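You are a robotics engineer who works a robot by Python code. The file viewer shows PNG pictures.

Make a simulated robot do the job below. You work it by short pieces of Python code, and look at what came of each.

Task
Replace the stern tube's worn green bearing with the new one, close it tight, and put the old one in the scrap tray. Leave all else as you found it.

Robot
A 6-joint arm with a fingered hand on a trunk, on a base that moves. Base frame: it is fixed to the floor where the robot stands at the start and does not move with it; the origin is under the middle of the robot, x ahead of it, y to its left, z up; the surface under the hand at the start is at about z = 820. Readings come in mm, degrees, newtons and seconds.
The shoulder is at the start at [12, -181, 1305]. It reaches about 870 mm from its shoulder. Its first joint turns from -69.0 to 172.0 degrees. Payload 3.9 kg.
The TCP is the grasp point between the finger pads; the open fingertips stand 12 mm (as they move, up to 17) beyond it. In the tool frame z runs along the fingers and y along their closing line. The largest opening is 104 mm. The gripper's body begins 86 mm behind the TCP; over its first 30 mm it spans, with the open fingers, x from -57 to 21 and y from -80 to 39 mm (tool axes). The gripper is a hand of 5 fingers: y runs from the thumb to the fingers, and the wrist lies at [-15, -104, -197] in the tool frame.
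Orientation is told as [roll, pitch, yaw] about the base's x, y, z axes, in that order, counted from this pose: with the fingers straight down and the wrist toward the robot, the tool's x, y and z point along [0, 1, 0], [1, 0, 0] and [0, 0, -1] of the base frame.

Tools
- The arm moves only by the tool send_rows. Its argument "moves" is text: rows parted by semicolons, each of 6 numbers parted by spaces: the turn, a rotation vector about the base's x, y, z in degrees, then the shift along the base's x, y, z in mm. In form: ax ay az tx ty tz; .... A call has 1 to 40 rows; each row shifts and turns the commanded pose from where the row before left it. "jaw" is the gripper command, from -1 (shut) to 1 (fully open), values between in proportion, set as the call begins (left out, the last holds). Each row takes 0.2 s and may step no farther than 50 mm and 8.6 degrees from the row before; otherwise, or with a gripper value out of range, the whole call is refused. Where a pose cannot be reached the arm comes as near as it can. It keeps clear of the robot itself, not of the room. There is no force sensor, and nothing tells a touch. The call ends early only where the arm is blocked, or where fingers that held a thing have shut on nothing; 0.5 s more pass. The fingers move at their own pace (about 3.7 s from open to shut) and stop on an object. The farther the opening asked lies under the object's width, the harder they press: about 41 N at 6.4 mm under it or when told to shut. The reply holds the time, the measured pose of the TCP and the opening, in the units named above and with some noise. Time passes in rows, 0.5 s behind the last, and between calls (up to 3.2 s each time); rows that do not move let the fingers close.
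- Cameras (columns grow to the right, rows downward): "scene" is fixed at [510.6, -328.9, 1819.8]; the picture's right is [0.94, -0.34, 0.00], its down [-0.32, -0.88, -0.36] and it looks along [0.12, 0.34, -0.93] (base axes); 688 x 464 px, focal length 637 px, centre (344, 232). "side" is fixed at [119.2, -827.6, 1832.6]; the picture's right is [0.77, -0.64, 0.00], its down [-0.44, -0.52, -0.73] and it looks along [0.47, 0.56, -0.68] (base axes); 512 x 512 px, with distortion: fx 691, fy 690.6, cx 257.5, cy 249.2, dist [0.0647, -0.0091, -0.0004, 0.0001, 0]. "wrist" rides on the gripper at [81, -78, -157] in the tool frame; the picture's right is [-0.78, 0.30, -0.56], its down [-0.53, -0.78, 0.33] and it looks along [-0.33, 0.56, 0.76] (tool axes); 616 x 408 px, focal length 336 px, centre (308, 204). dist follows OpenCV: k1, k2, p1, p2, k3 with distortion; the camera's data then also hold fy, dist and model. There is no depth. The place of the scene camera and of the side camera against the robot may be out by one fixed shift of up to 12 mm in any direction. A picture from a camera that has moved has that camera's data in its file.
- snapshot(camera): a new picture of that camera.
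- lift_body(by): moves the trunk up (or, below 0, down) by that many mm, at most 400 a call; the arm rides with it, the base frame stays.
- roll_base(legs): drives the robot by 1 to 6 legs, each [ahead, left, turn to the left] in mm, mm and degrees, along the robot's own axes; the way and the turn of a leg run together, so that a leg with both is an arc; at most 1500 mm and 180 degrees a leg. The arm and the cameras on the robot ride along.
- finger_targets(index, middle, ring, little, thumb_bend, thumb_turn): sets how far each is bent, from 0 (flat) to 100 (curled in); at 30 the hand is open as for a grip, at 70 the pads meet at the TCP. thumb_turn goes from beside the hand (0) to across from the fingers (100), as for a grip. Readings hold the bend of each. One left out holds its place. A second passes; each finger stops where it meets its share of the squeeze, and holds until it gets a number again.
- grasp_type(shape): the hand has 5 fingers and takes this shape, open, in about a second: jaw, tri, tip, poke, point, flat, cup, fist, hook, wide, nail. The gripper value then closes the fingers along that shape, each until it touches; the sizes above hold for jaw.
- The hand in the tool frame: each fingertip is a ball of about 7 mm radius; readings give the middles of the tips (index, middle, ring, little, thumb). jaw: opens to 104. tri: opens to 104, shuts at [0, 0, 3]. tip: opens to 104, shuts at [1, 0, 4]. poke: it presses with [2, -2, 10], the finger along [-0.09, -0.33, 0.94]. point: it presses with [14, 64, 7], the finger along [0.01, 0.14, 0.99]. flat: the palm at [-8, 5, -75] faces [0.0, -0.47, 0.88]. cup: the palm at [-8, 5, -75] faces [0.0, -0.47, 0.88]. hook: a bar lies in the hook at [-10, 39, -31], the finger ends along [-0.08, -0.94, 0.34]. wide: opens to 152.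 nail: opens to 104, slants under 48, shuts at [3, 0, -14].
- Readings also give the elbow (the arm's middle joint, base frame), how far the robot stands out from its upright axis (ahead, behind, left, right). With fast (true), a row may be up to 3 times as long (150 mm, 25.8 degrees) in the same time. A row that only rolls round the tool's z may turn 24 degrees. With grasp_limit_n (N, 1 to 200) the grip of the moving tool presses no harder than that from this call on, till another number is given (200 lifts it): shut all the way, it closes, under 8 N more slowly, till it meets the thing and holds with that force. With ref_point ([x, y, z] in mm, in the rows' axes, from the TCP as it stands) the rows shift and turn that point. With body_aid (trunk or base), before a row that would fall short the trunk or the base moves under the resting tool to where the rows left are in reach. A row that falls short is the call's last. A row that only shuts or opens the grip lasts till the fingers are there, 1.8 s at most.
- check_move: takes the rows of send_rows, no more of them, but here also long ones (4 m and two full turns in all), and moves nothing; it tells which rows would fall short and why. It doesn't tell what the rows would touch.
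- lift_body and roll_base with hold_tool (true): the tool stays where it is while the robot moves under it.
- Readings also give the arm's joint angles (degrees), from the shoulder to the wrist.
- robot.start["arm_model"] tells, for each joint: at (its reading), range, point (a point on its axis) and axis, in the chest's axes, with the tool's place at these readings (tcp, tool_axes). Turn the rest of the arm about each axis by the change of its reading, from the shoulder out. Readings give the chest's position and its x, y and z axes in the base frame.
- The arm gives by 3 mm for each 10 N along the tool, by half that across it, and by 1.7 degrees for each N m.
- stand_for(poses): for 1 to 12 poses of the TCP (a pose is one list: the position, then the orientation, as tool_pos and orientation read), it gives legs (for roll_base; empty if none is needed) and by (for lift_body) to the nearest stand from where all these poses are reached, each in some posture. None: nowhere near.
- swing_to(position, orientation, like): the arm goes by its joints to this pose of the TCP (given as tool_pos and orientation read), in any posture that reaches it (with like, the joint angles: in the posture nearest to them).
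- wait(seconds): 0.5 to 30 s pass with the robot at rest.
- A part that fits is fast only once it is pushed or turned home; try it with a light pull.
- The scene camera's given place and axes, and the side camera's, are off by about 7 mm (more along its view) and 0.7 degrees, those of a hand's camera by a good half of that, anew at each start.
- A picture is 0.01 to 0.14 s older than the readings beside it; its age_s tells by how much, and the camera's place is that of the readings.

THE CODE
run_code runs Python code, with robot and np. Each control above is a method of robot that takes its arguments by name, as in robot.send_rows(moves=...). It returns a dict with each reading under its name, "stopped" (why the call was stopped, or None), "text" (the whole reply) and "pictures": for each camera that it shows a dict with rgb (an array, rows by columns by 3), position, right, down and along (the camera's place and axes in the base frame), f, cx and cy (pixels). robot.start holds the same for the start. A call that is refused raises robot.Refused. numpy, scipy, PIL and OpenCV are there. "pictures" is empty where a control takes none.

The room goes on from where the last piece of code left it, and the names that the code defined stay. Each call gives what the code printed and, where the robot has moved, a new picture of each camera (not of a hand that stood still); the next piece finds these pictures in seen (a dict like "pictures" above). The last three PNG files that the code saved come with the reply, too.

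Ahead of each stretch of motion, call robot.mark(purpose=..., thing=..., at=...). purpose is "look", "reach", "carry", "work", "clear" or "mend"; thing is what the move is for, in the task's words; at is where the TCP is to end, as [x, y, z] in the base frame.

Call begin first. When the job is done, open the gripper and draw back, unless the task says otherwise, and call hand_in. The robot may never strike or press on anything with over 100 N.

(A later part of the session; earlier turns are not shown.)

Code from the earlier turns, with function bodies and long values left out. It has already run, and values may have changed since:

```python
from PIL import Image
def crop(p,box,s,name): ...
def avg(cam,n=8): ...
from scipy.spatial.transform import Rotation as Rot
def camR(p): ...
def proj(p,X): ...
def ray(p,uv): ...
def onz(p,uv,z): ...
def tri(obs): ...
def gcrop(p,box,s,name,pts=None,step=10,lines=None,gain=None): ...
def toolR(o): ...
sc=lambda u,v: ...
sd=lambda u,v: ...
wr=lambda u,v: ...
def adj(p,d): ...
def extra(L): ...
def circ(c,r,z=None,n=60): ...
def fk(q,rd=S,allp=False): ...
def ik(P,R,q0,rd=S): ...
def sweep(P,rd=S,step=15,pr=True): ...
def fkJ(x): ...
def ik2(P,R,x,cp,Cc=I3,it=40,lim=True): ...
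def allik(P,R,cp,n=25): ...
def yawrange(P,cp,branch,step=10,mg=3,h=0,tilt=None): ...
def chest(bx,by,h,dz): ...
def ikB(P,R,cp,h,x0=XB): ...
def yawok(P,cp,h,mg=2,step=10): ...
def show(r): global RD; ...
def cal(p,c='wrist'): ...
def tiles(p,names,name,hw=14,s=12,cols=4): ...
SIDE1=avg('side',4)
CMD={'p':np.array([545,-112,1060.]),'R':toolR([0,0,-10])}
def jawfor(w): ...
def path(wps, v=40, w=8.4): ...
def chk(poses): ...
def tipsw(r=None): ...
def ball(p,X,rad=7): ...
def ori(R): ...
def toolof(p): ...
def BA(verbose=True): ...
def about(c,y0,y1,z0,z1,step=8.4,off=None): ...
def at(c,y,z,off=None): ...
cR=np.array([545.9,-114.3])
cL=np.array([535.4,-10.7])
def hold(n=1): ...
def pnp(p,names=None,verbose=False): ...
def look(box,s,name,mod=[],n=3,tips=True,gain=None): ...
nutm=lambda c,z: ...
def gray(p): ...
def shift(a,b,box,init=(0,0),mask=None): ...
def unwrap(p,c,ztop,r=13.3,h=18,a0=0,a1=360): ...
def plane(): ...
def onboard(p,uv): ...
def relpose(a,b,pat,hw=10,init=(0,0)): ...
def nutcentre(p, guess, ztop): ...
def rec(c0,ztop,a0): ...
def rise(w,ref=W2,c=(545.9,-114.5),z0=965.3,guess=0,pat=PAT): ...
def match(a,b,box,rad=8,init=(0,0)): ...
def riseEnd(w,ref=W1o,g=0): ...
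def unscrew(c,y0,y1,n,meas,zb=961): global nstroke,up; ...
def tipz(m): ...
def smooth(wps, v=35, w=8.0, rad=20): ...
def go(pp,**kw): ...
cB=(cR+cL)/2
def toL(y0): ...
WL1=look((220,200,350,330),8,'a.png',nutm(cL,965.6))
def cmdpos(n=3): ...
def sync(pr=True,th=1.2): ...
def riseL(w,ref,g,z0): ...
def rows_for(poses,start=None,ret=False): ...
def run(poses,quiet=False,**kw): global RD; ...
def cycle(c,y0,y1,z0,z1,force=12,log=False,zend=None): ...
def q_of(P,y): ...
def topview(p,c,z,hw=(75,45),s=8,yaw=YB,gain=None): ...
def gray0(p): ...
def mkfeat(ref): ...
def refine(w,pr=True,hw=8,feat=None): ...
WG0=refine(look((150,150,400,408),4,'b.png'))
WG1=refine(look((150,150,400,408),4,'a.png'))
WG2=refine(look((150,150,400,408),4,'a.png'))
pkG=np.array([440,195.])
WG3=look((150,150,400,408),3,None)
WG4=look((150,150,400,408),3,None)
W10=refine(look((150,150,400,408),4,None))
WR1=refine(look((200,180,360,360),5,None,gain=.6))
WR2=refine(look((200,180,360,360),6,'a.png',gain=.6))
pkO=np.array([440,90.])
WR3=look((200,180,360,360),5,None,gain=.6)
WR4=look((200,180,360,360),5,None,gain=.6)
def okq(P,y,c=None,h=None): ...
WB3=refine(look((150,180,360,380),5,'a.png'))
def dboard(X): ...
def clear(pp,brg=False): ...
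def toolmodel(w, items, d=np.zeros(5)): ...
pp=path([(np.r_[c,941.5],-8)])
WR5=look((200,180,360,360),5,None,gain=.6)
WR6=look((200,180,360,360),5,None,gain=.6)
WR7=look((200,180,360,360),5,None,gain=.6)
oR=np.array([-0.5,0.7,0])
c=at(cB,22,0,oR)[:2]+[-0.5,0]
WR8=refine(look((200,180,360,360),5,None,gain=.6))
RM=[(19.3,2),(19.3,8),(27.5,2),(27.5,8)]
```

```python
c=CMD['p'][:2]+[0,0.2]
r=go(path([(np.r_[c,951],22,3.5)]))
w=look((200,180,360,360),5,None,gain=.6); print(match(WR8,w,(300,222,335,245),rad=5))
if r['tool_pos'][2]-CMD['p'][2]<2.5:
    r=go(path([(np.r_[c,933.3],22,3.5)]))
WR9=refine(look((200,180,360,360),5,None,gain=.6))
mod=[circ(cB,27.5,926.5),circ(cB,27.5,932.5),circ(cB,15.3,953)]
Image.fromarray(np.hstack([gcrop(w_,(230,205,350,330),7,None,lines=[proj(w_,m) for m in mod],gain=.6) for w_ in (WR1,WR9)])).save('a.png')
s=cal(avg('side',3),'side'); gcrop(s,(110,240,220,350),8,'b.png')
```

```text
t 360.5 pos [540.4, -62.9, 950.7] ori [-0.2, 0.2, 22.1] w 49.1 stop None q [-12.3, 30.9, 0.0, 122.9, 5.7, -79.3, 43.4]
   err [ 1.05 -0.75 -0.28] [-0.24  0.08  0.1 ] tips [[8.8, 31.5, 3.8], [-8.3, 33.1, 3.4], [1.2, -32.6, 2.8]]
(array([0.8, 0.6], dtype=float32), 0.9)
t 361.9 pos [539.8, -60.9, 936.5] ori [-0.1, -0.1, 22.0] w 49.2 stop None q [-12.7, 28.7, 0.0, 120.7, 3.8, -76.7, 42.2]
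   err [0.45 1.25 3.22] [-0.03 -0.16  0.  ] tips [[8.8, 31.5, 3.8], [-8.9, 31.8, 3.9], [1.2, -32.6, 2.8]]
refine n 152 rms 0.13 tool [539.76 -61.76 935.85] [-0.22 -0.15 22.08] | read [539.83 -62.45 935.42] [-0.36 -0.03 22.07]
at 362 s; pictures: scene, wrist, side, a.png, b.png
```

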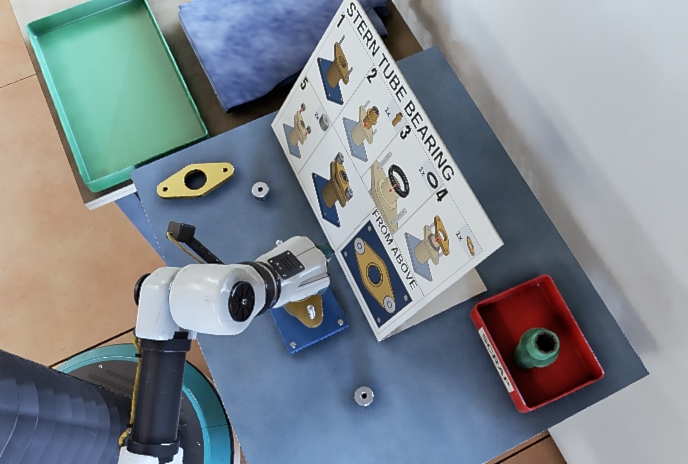

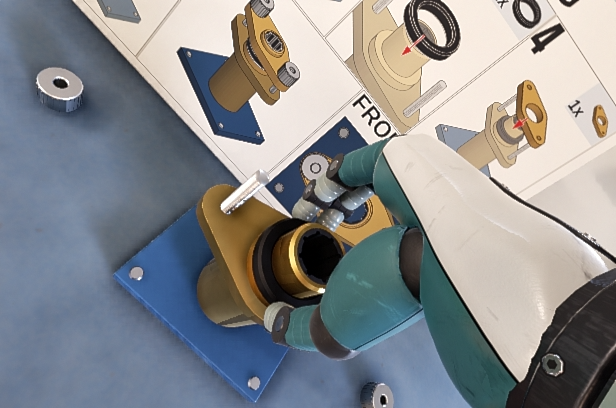

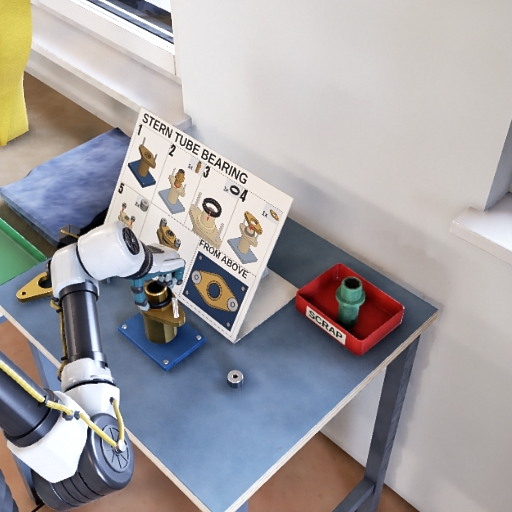

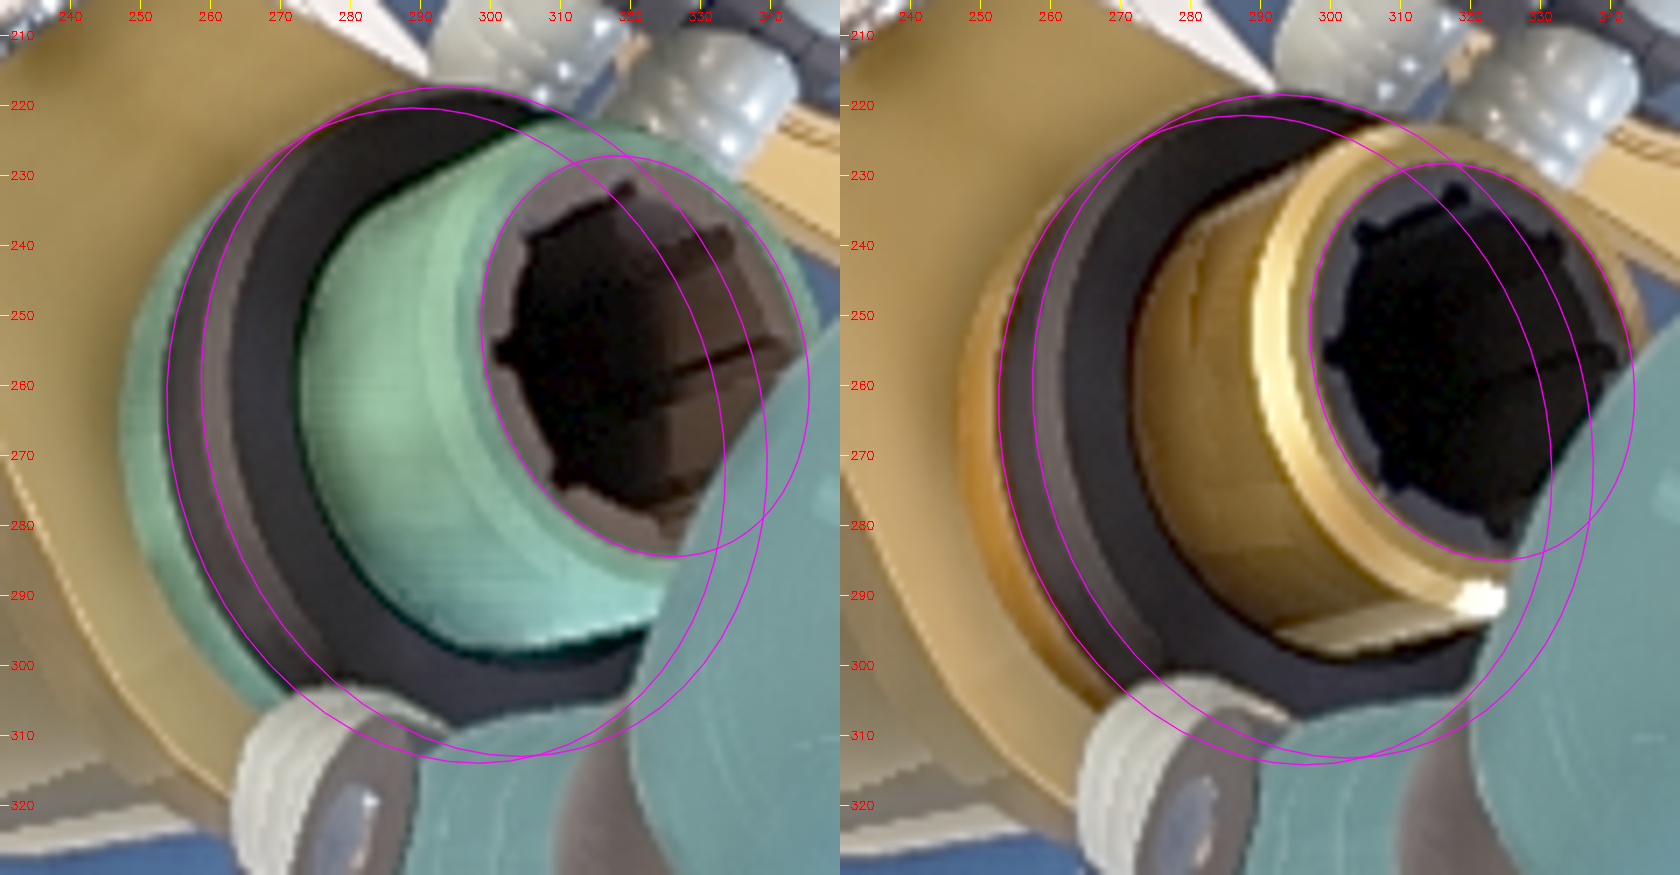

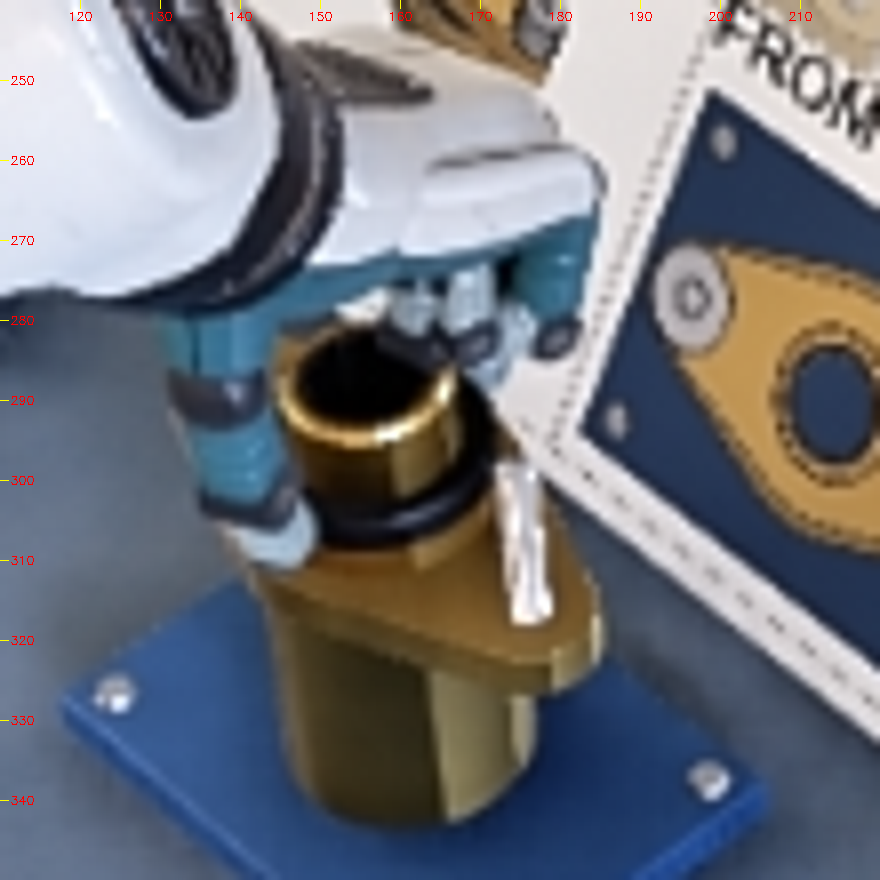

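```python
robot.mark(purpose='clear',thing='black sealing ring',at=[540,-62,995])
pp=path([(np.r_[c,936],22)]); r=go(pp*2,jaw=jawfor(72))
robot.mark(purpose='reach',thing='gland plate',at=[440,195,833])
cG=pkG+[0,-0.5]
r=go(smooth([(np.r_[c,995],24,18),([515,10,1000],52),([465,160,965],86),(np.r_[cG,915],90),(np.r_[cG,852],90,25),(np.r_[cG,832.7],90,6)],rad=25,v=32,w=8.3))
WG5=look((150,150,400,408),3,None); Image.fromarray(np.hstack([WG4['im'],WG5['im']])).save('a.png')
for b in [(188,188,240,235),(266,226,322,262)]: print(match(WG3,WG5,b))
```

```text
t 362.8 pos [540.5, -62.2, 934.8] ori [-0.2, 0.2, 22.0] w 68.7 stop None q [-12.7, 28.8, 0.0, 120.7, 4.1, -76.9, 42.2]
   err [ 1.15 -0.05 -1.18] [-0.24  0.08  0.  ] tips [[8.4, 42.6, 3.4], [-9.4, 43.7, 4.3], [0.0, -43.0, 3.5]]
t 367.6 pos [439.2, 194.2, 833.9] ori [0.1, 0.0, 89.6] w 71.7 stop None q [15.7, -4.1, 0.0, 83.1, 19.8, -70.2, -41.6]
   err [-0.85 -0.25  1.22] [ 0.04  0.11 -0.4 ] tips [[9.0, 42.8, 4.1], [-9.4, 43.7, 4.3], [0.1, -44.6, 3.0]]
(array([-1.17,  0.5 ], dtype=float32), 0.996)
(array([-1.32,  0.54], dtype=float32), 0.996)
at 368 s; pictures: scene, wrist, side, a.png
```

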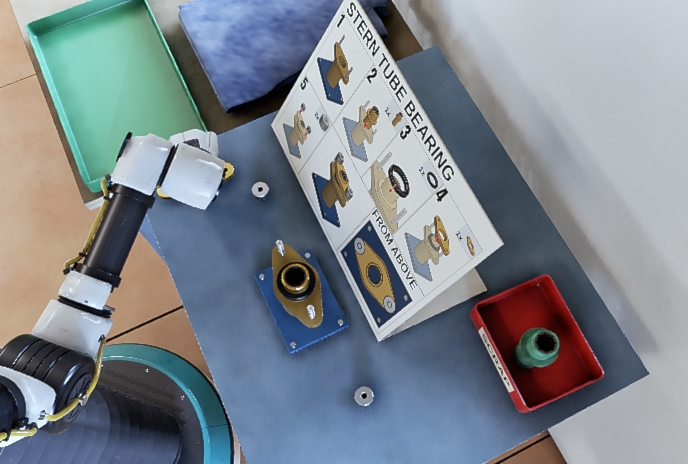

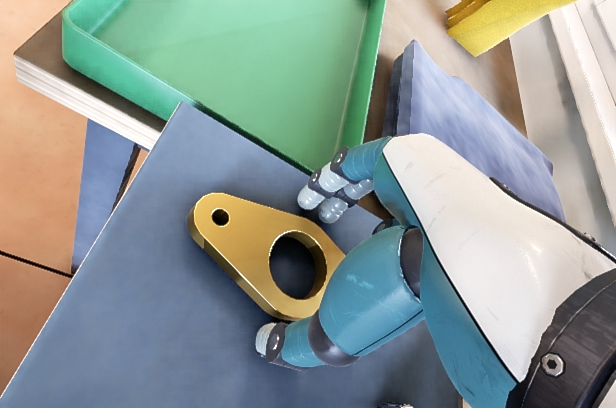

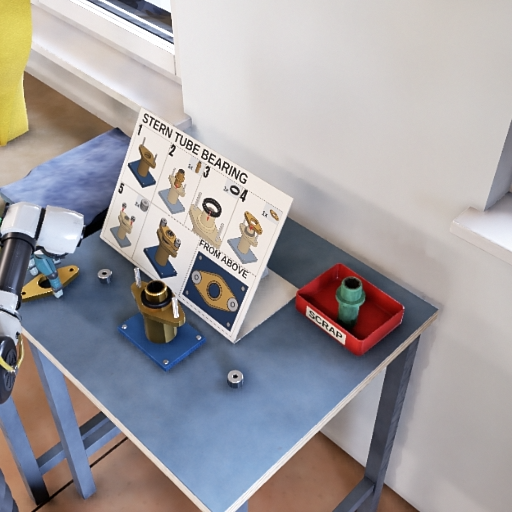

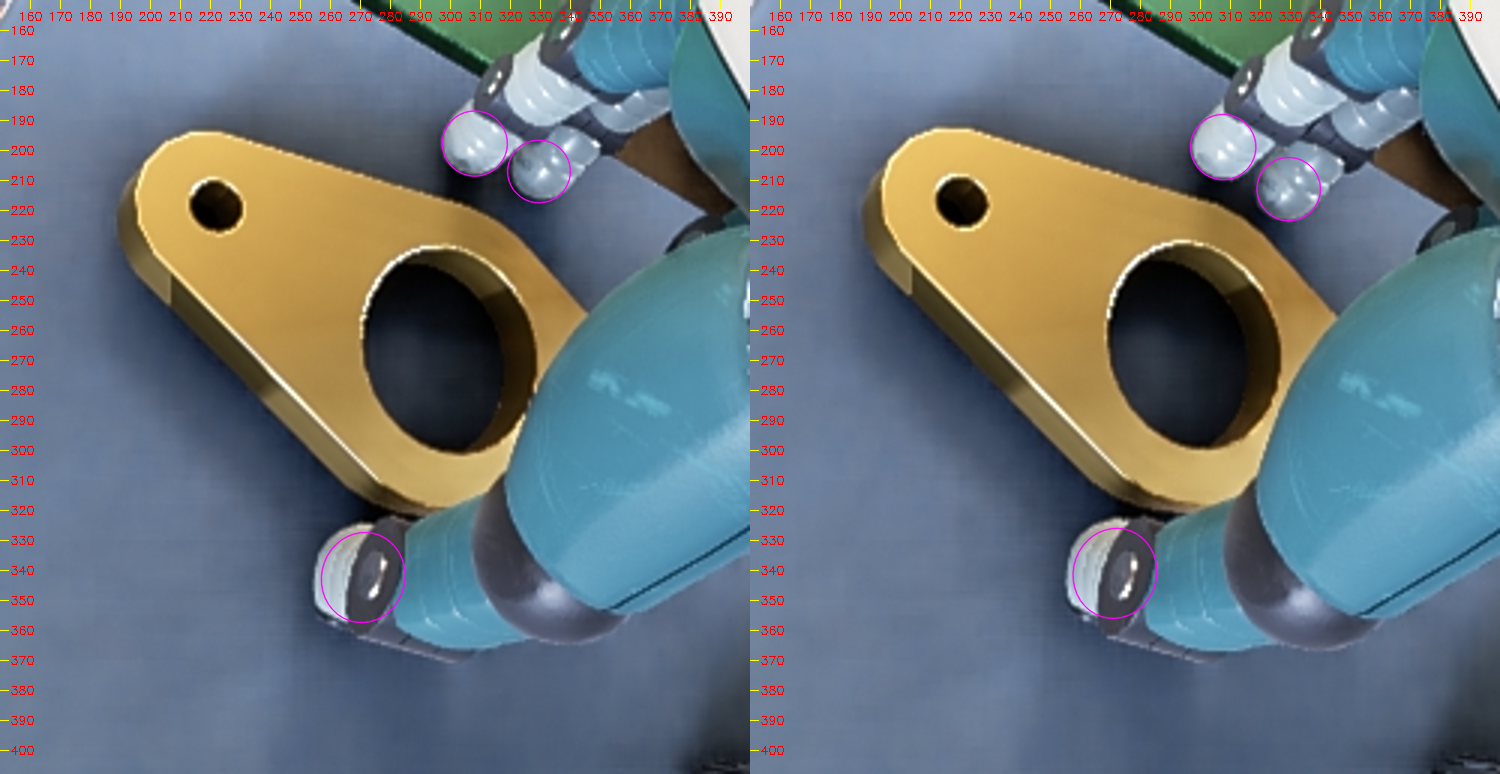

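```python
r=go(hold(1),jaw=-1,grasp_limit_n=18)
WG6=look((150,150,400,408),3,None)
for b in [(188,188,240,235),(266,226,322,262)]: print(match(WG3,WG6,b))
if 45<r['grip_width']<55:
    robot.mark(purpose='carry',thing='gland plate onto the studs',at=[541,-62,948])
    c=cB+[-0.2,0.2]
    r=go(smooth([(np.r_[cG,850],90,8),(np.r_[cG,915],90,25),([490,110,990],75),([535,-35,1004],20),(np.r_[c,998],5.7,14),(np.r_[c,980],5.7,6)],rad=25,v=30,w=7.5))
    WG7=refine(look((150,150,400,408),3,None))
    def gm(w,d):
        Rr=Rot.from_rotvec(np.radians(d[3:6])).as_matrix()
        return [(circ(c_,r_,0)@Rr.T+d[:3])@w['R'].T+w['P'] for c_,r_ in [([0,0],19.5),([52.1,0],4.8),([52.1,0],13),([-52.1,0],4.8)]]
    Image.fromarray(np.hstack([gcrop(w_,(180,180,340,320),6,None,lines=[proj(w_,m) for m in gm(w_,np.array([0,0,z_,0,0,0.]))]) for w_,z_ in ((WG2,-1),(WG7,0.2))])).save('a.png')
    SG=cal(avg('side',4),'side'); CG=cal(avg('scene',4),'scene')
    Image.fromarray(np.hstack([gcrop(SG,(125,250,205,330),10,None),gcrop(CG,(265,265,345,345),10,None)])).save('b.png')
```

```text
t 369.3 pos [439.4, 193.7, 833.8] ori [0.1, 0.0, 89.6] w 49.7 stop None q [15.7, -4.1, 0.0, 83.2, 19.8, -70.3, -41.6]
   err [-0.65 -0.75  1.12] [ 0.04  0.11 -0.4 ] tips [[8.2, 32.4, 4.0], [-9.0, 31.9, 4.3], [0.2, -34.4, 3.4]]
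(array([-1.01, -0.06], dtype=float32), 0.999)
(array([-1.17, -0.31], dtype=float32), 0.997)
t 374.6 pos [541.6, -62.2, 978.3] ori [-0.4, 0.0, 5.6] w 49.6 stop None q [-4.8, 22.3, 0.0, 123.4, -6.1, -93.7, 49.3]
   err [ 1.15  0.15 -1.68] [-0.39 -0.08 -0.1 ] tips [[8.2, 32.4, 4.0], [-9.0, 31.9, 4.3], [1.5, -35.2, 1.9]]
refine n 185 rms 0.18 tool [541.4  -61.49 979.02] [-0.43  0.02  5.7 ] | read [540.79 -61.53 979.25] [-0.57  0.18  5.72]
at 375 s; pictures: scene, wrist, side, a.png, b.png
```

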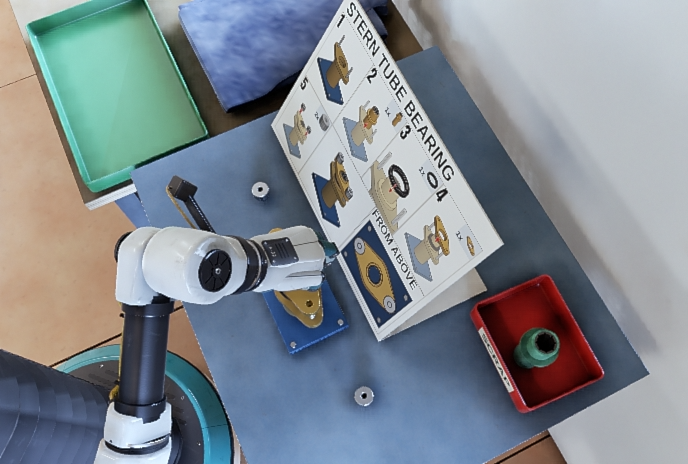

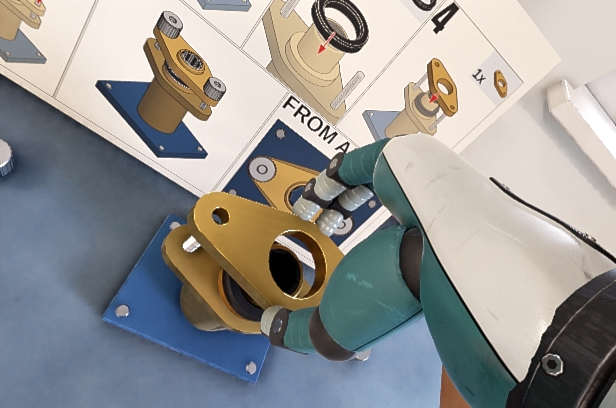

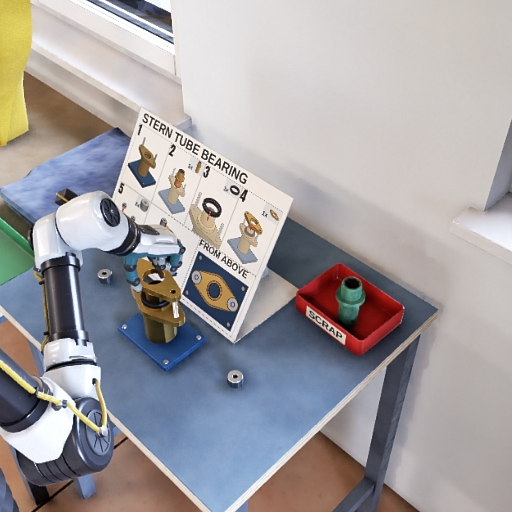

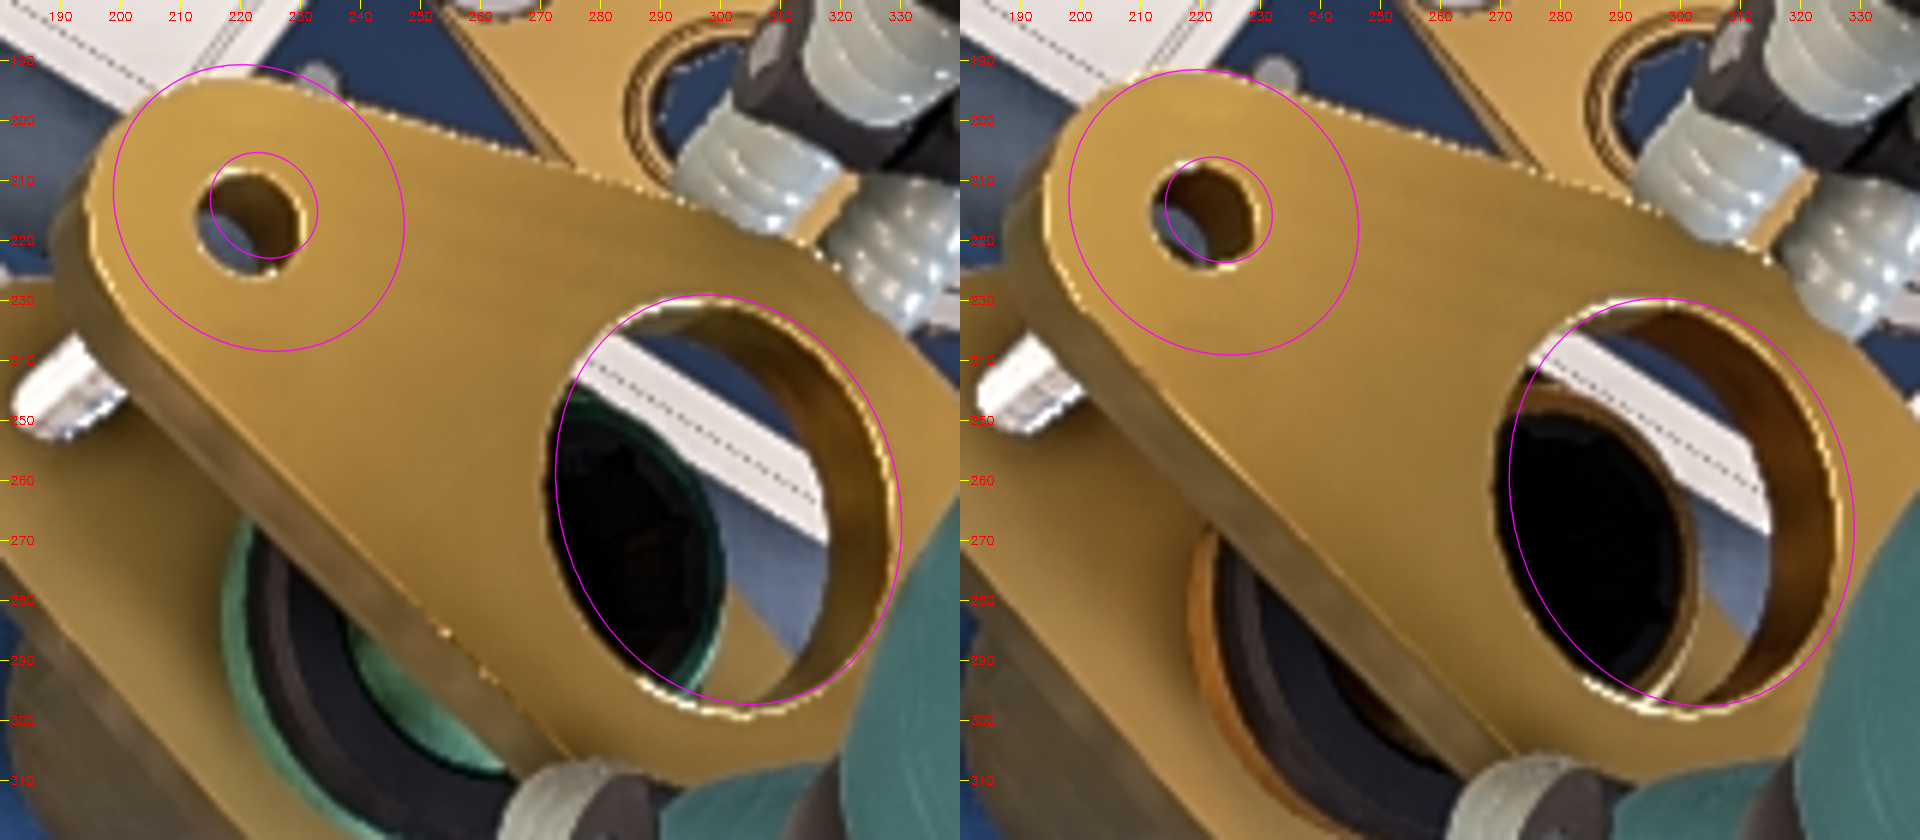

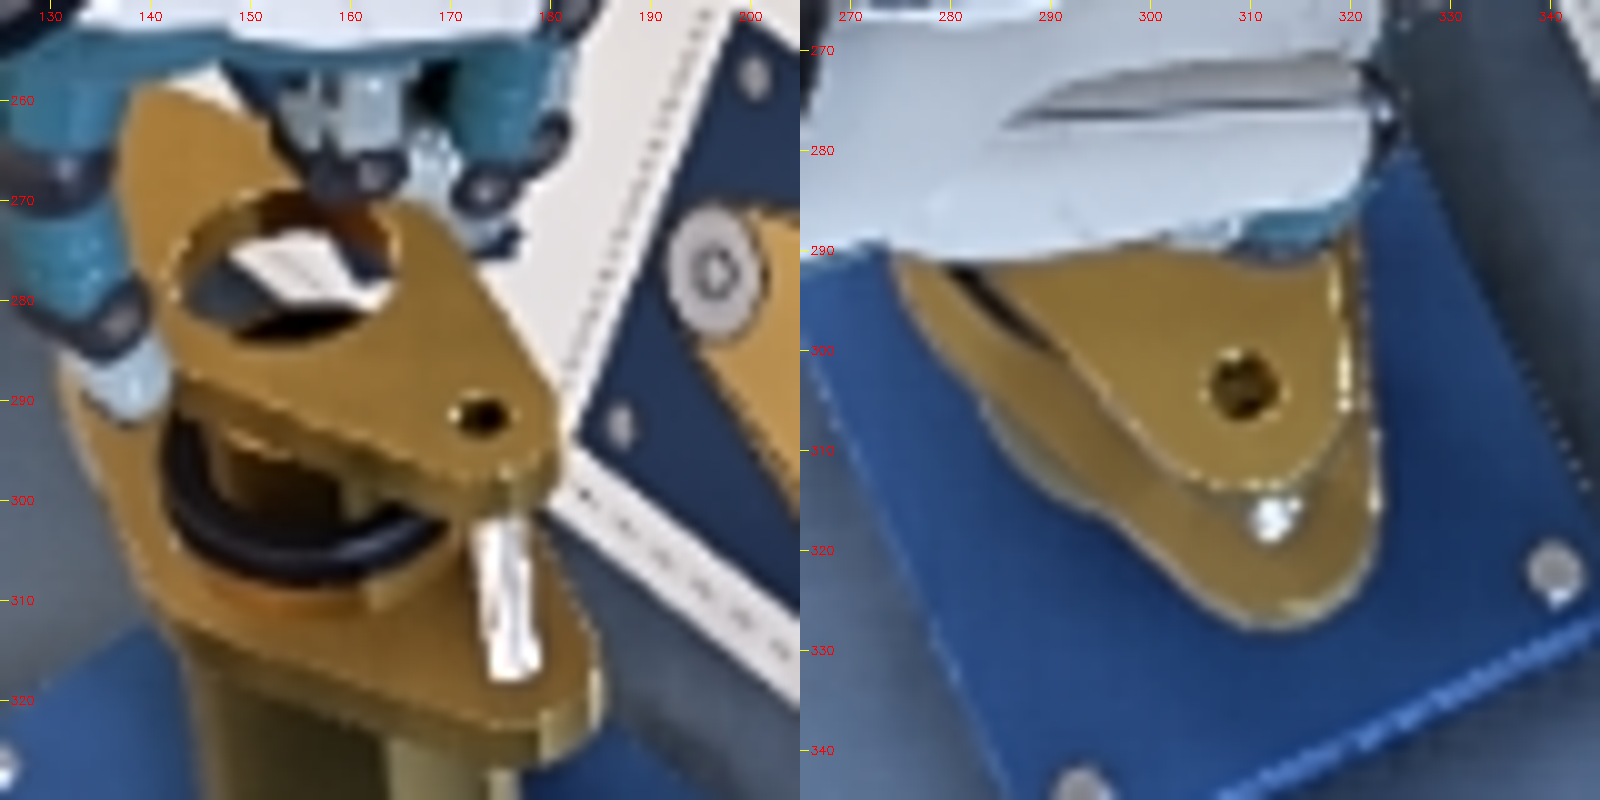

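```python
big=proj(WG7,np.array([0,0,.2])@WG7['R'].T+WG7['P'])[0]+[-2.3,0.8]; sm=(220.8,216)
Xr,e=tri([(SG,(125+482/10,250+416/10)),(CG,(265+443/10,265+387/10))]); print('right hole',Xr,e,Xr[:2]-cR)
Xb,e=tri([(SG,(125+283/10,250+266/10)),(WG7,big)]); print('big',Xb,e,Xb[:2]-cB)
for z in (977.5,978.3,979):
    print(z,onz(WG7,sm,z)[:2]-cL,onz(WG7,big,z)[:2]-cB,onz(CG,(265+443/10,265+387/10),z)[:2]-cR)
print('seated ref',[ (z,onz(WG1,np.array([221.8,217.2])+match(WG2,WG1,(190,205,212,240))[0],z)[:2]-cL) for z in (947,948)])
print('stud L top',tri([(WB3,(150+152/5,180+411/5)),(W10,(200+182/8,200+130/8)),(WR2,(200+182/6,180+130/6)),(WL1,(92,299.5))]))
```

```text
right hole [ 545.49 -112.39  978.65] [array([-0.1, -0. ]), array([0.2, 0.1])] [-0.41  1.91]
big [540.07 -60.5  978.54] [array([ 0.1, -0.1]), array([-0.2,  0.2])] [-0.58  2.  ]
977.5 [-0.06  1.66] [0.17 1.51] [-0.56  2.37]
978.3 [-0.47  1.75] [-0.26  1.87] [-0.59  2.17]
979 [-0.82  1.84] [-0.65  2.18] [-0.62  1.98]
seated ref [(947, array([0.07, 0.33])), (948, array([-0.44,  0.44]))]
stud L top (array([552.52, -39.09, 916.88]), [array([26. ,  4.5]), array([22.6, 27.5]), array([18.1, 40.7]), array([140.8,   5.7])])
at 375 s; pictures: none, as the robot has not moved
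```

```python
oG=WG7['R'].T@(np.r_[cB+[-0.5,1.85],978.6]-WG7['P']); print(oG)
r=go(path([(CMD['p']+[0.3,-1.7,-2.5],5.8)]))
WG8=refine(look((150,150,400,408),3,None)); print(WG8['P']+WG8['R']@oG-np.r_[cB,0]); print(match(WG7,WG8,(205,200,240,235)))
```

```text
[ 0.96 -1.16  0.42]
t 375.1 pos [542.6, -63.5, 977.8] ori [-0.4, -0.1, 5.6] w 49.6 stop None q [-5.2, 22.9, 0.0, 123.3, -5.8, -93.2, 49.7]
   err [1.85 0.55 0.32] [-0.38 -0.18 -0.2 ] tips [[8.2, 32.4, 4.0], [-9.0, 31.9, 4.3], [1.5, -35.2, 1.9]]
refine n 184 rms 0.11 tool [542.4  -63.18 977.71] [-0.5  -0.01  5.71] | read [541.8  -65.8  977.24] [-0.58  0.12  5.75]
[  0.5    0.16 977.29]
(array([-0.05,  0.46], dtype=float32), 0.994)
at 375 s; pictures: scene, wrist, side
```

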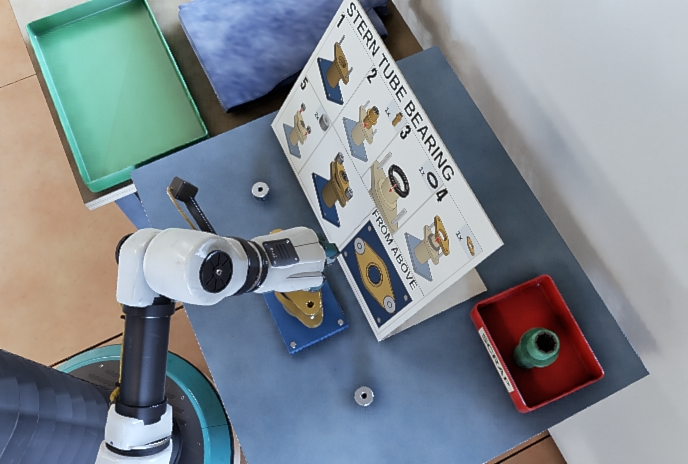

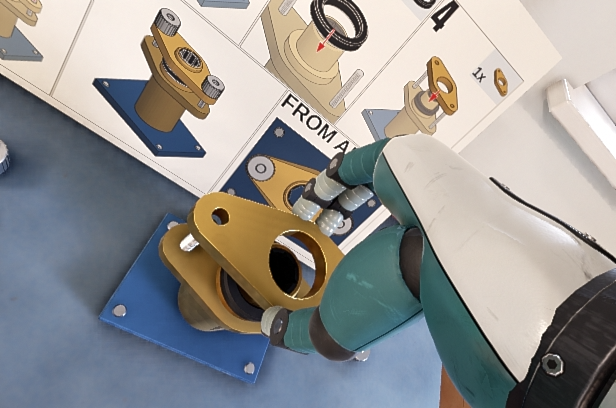

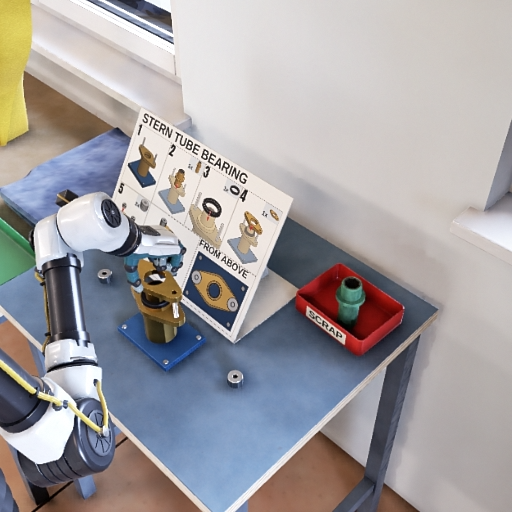

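```python
r=go(path([(CMD['p']+[-0.3,0,-9],5.8,2)]))
WG9=refine(look((180,180,340,340),6,'a.png')); print(WG9['P']+WG9['R']@oG-np.r_[cB,0]); print(match(WG7,WG9,(190,205,212,240)),match(WG7,WG9,(300,226,332,262)))
SG=cal(avg('side',3),'side'); CG=cal(avg('scene',3),'scene')
Image.fromarray(np.hstack([gcrop(SG,(125,250,205,330),10,None),gcrop(CG,(265,265,345,345),10,None)])).save('b.png')
```

```text
t 376.5 pos [539.7, -64.3, 968.2] ori [-0.4, 0.0, 5.6] w 49.1 stop None q [-6.1, 22.2, 0.0, 122.4, -6.5, -91.5, 49.9]
   err [-0.75 -0.25 -0.28] [-0.39 -0.08 -0.2 ] tips [[8.2, 32.4, 4.0], [-9.0, 31.9, 4.3], [1.5, -35.2, 1.9]]
refine n 185 rms 0.14 tool [541.2  -64.01 968.22] [-0.43 -0.03  5.71] | read [540.14 -63.97 968.34] [-0.46  0.14  5.68]
[ -0.7   -0.67 967.8 ]
(array([-0.07, -0.52], dtype=float32), 0.916) (array([ 1.65, -1.63], dtype=float32), 0.624)
at 377 s; pictures: scene, wrist, side, a.png, b.png
```

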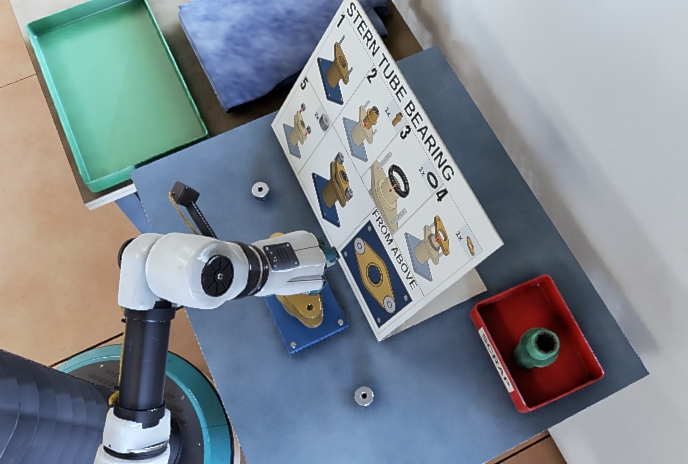

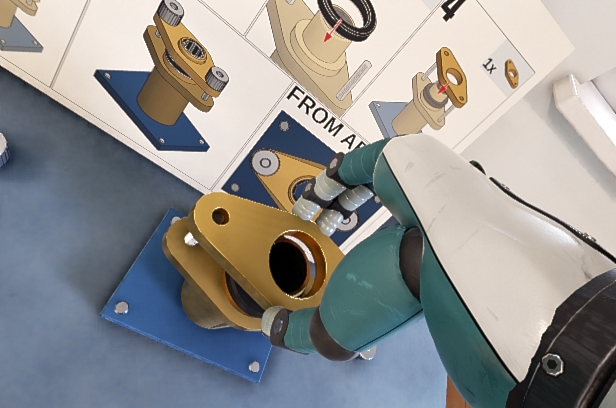

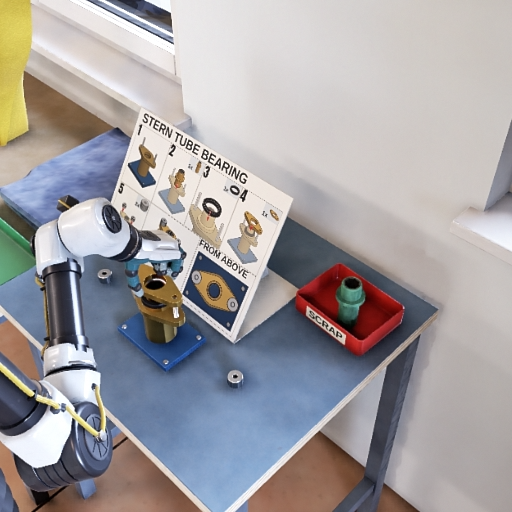

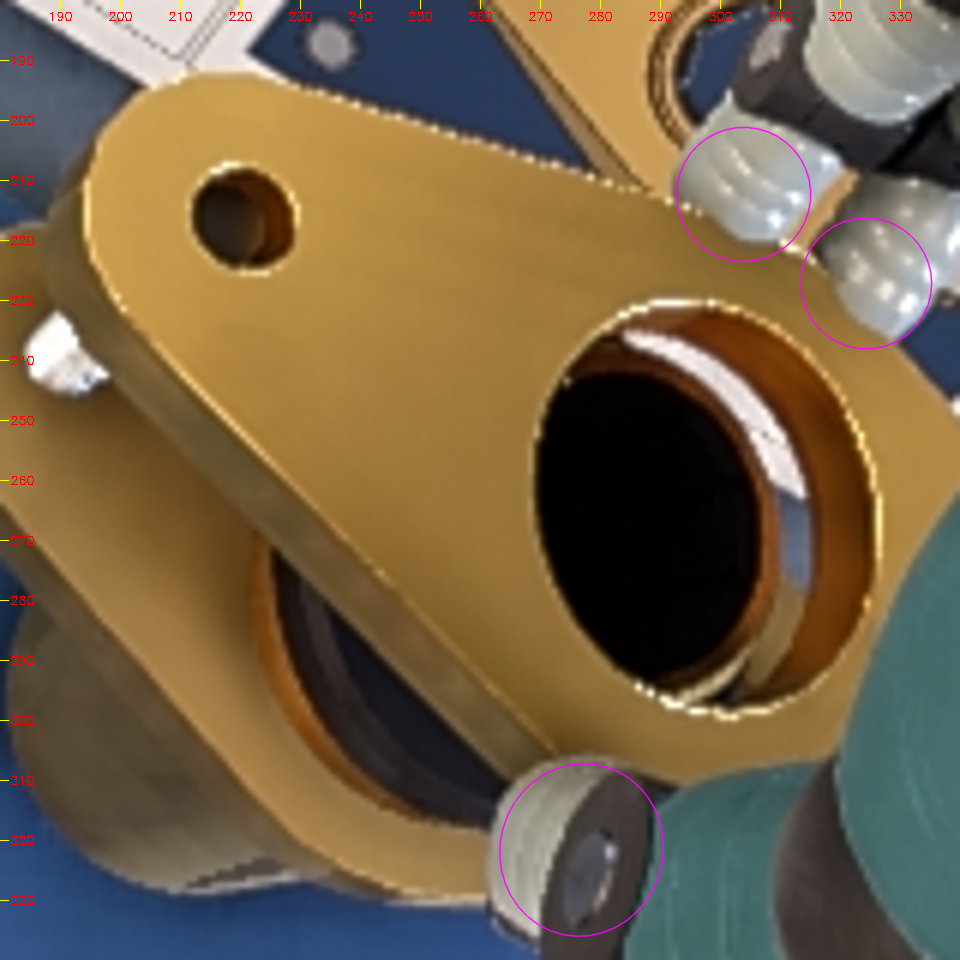

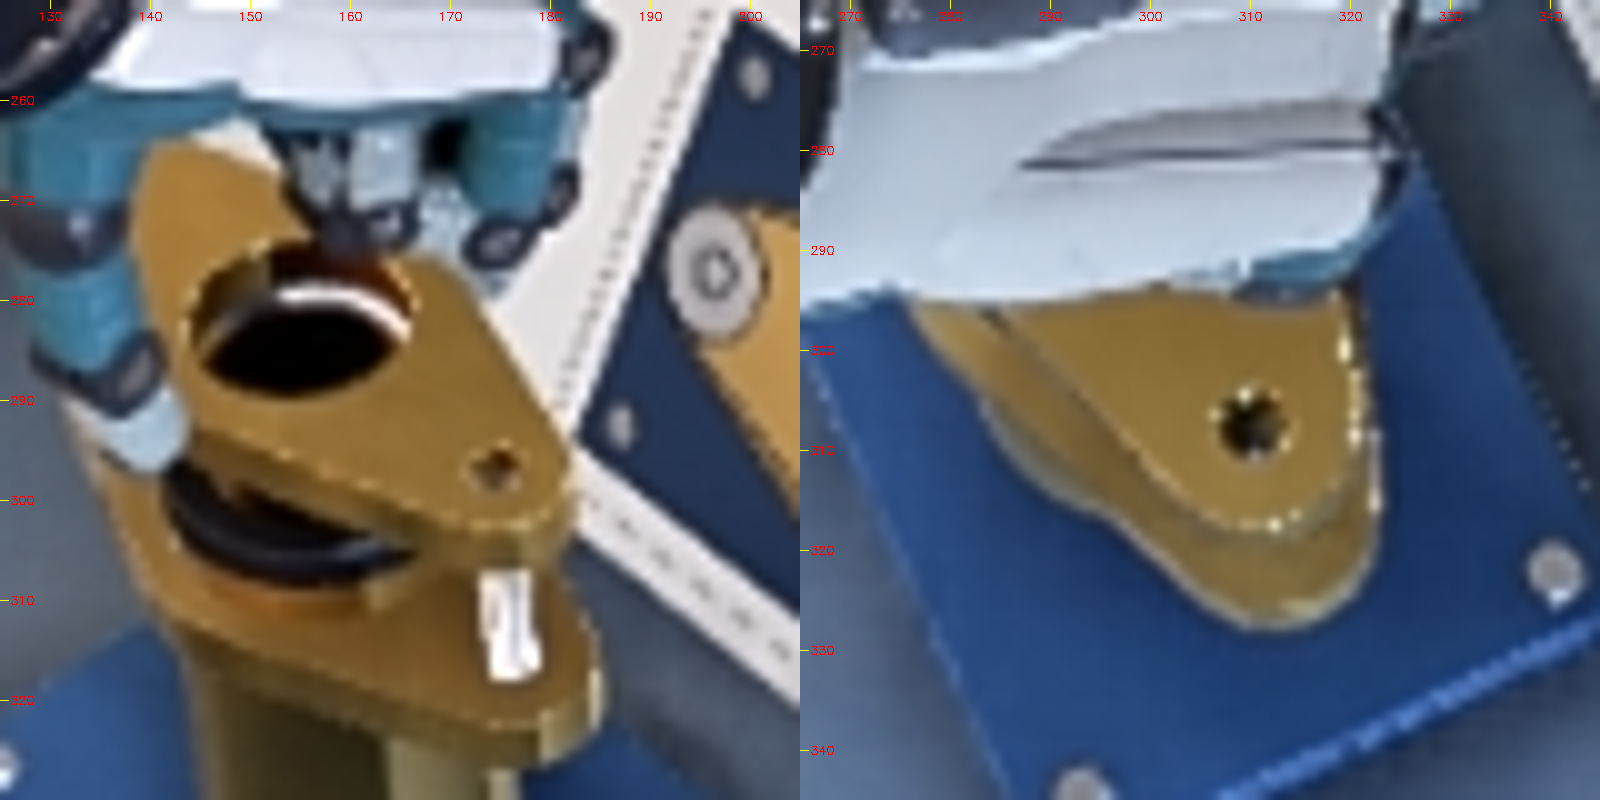

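```python
c=CMD['p'][:2]+[0.5,0.6]
r=go(path([(np.r_[c,957],5.8,3)]))
if r['tool_pos'][2]-CMD['p'][2]<2.5:
    r=go(path([(np.r_[c,945],5.8,3)]))
WG10=refine(look((180,180,340,340),6,None)); print(WG10['P']+WG10['R']@oG-np.r_[cB,0])
mod=[circ(cL,13,947.5),circ(cB,19.5,947.5),circ(cB,15.3,953)]
Image.fromarray(np.hstack([gcrop(w_,(180,180,340,330),6,None,lines=[proj(w_,m) for m in mod]) for w_ in (WG0,WG10)])).save('a.png')
SG=cal(avg('side',3),'side'); Image.fromarray(np.hstack([gcrop(SIDE1,(125,250,205,330),10,None),gcrop(SG,(125,250,205,330),10,None)])).save('b.png')
```

```text
t 377.8 pos [540.9, -64.5, 957.3] ori [-0.4, 0.0, 5.6] w 48.6 stop None q [-6.8, 21.5, 0.0, 120.7, -7.3, -89.2, 50.0]
   err [-0.05 -1.05  0.32] [-0.39 -0.08 -0.2 ] tips [[8.2, 32.4, 4.0], [-9.0, 31.9, 4.3], [0.4, -35.7, 3.4]]
t 378.8 pos [541.5, -64.2, 948.4] ori [-0.5, -0.3, 5.6] w 48.6 stop None q [-7.4, 20.6, 0.0, 119.6, -8.3, -87.3, 50.0]
   err [ 0.55 -0.75  3.42] [-0.45 -0.38 -0.2 ] tips [[8.2, 32.4, 4.0], [-9.0, 31.9, 4.3], [0.4, -35.7, 3.4]]
refine n 167 rms 0.13 tool [541.05 -63.73 947.47] [-0.39 -0.29  5.66] | read [541.5  -64.21 947.88] [-0.48 -0.16  5.64]
[ -0.85  -0.39 947.04]
at 379 s; pictures: scene, wrist, side, a.png, b.png
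```

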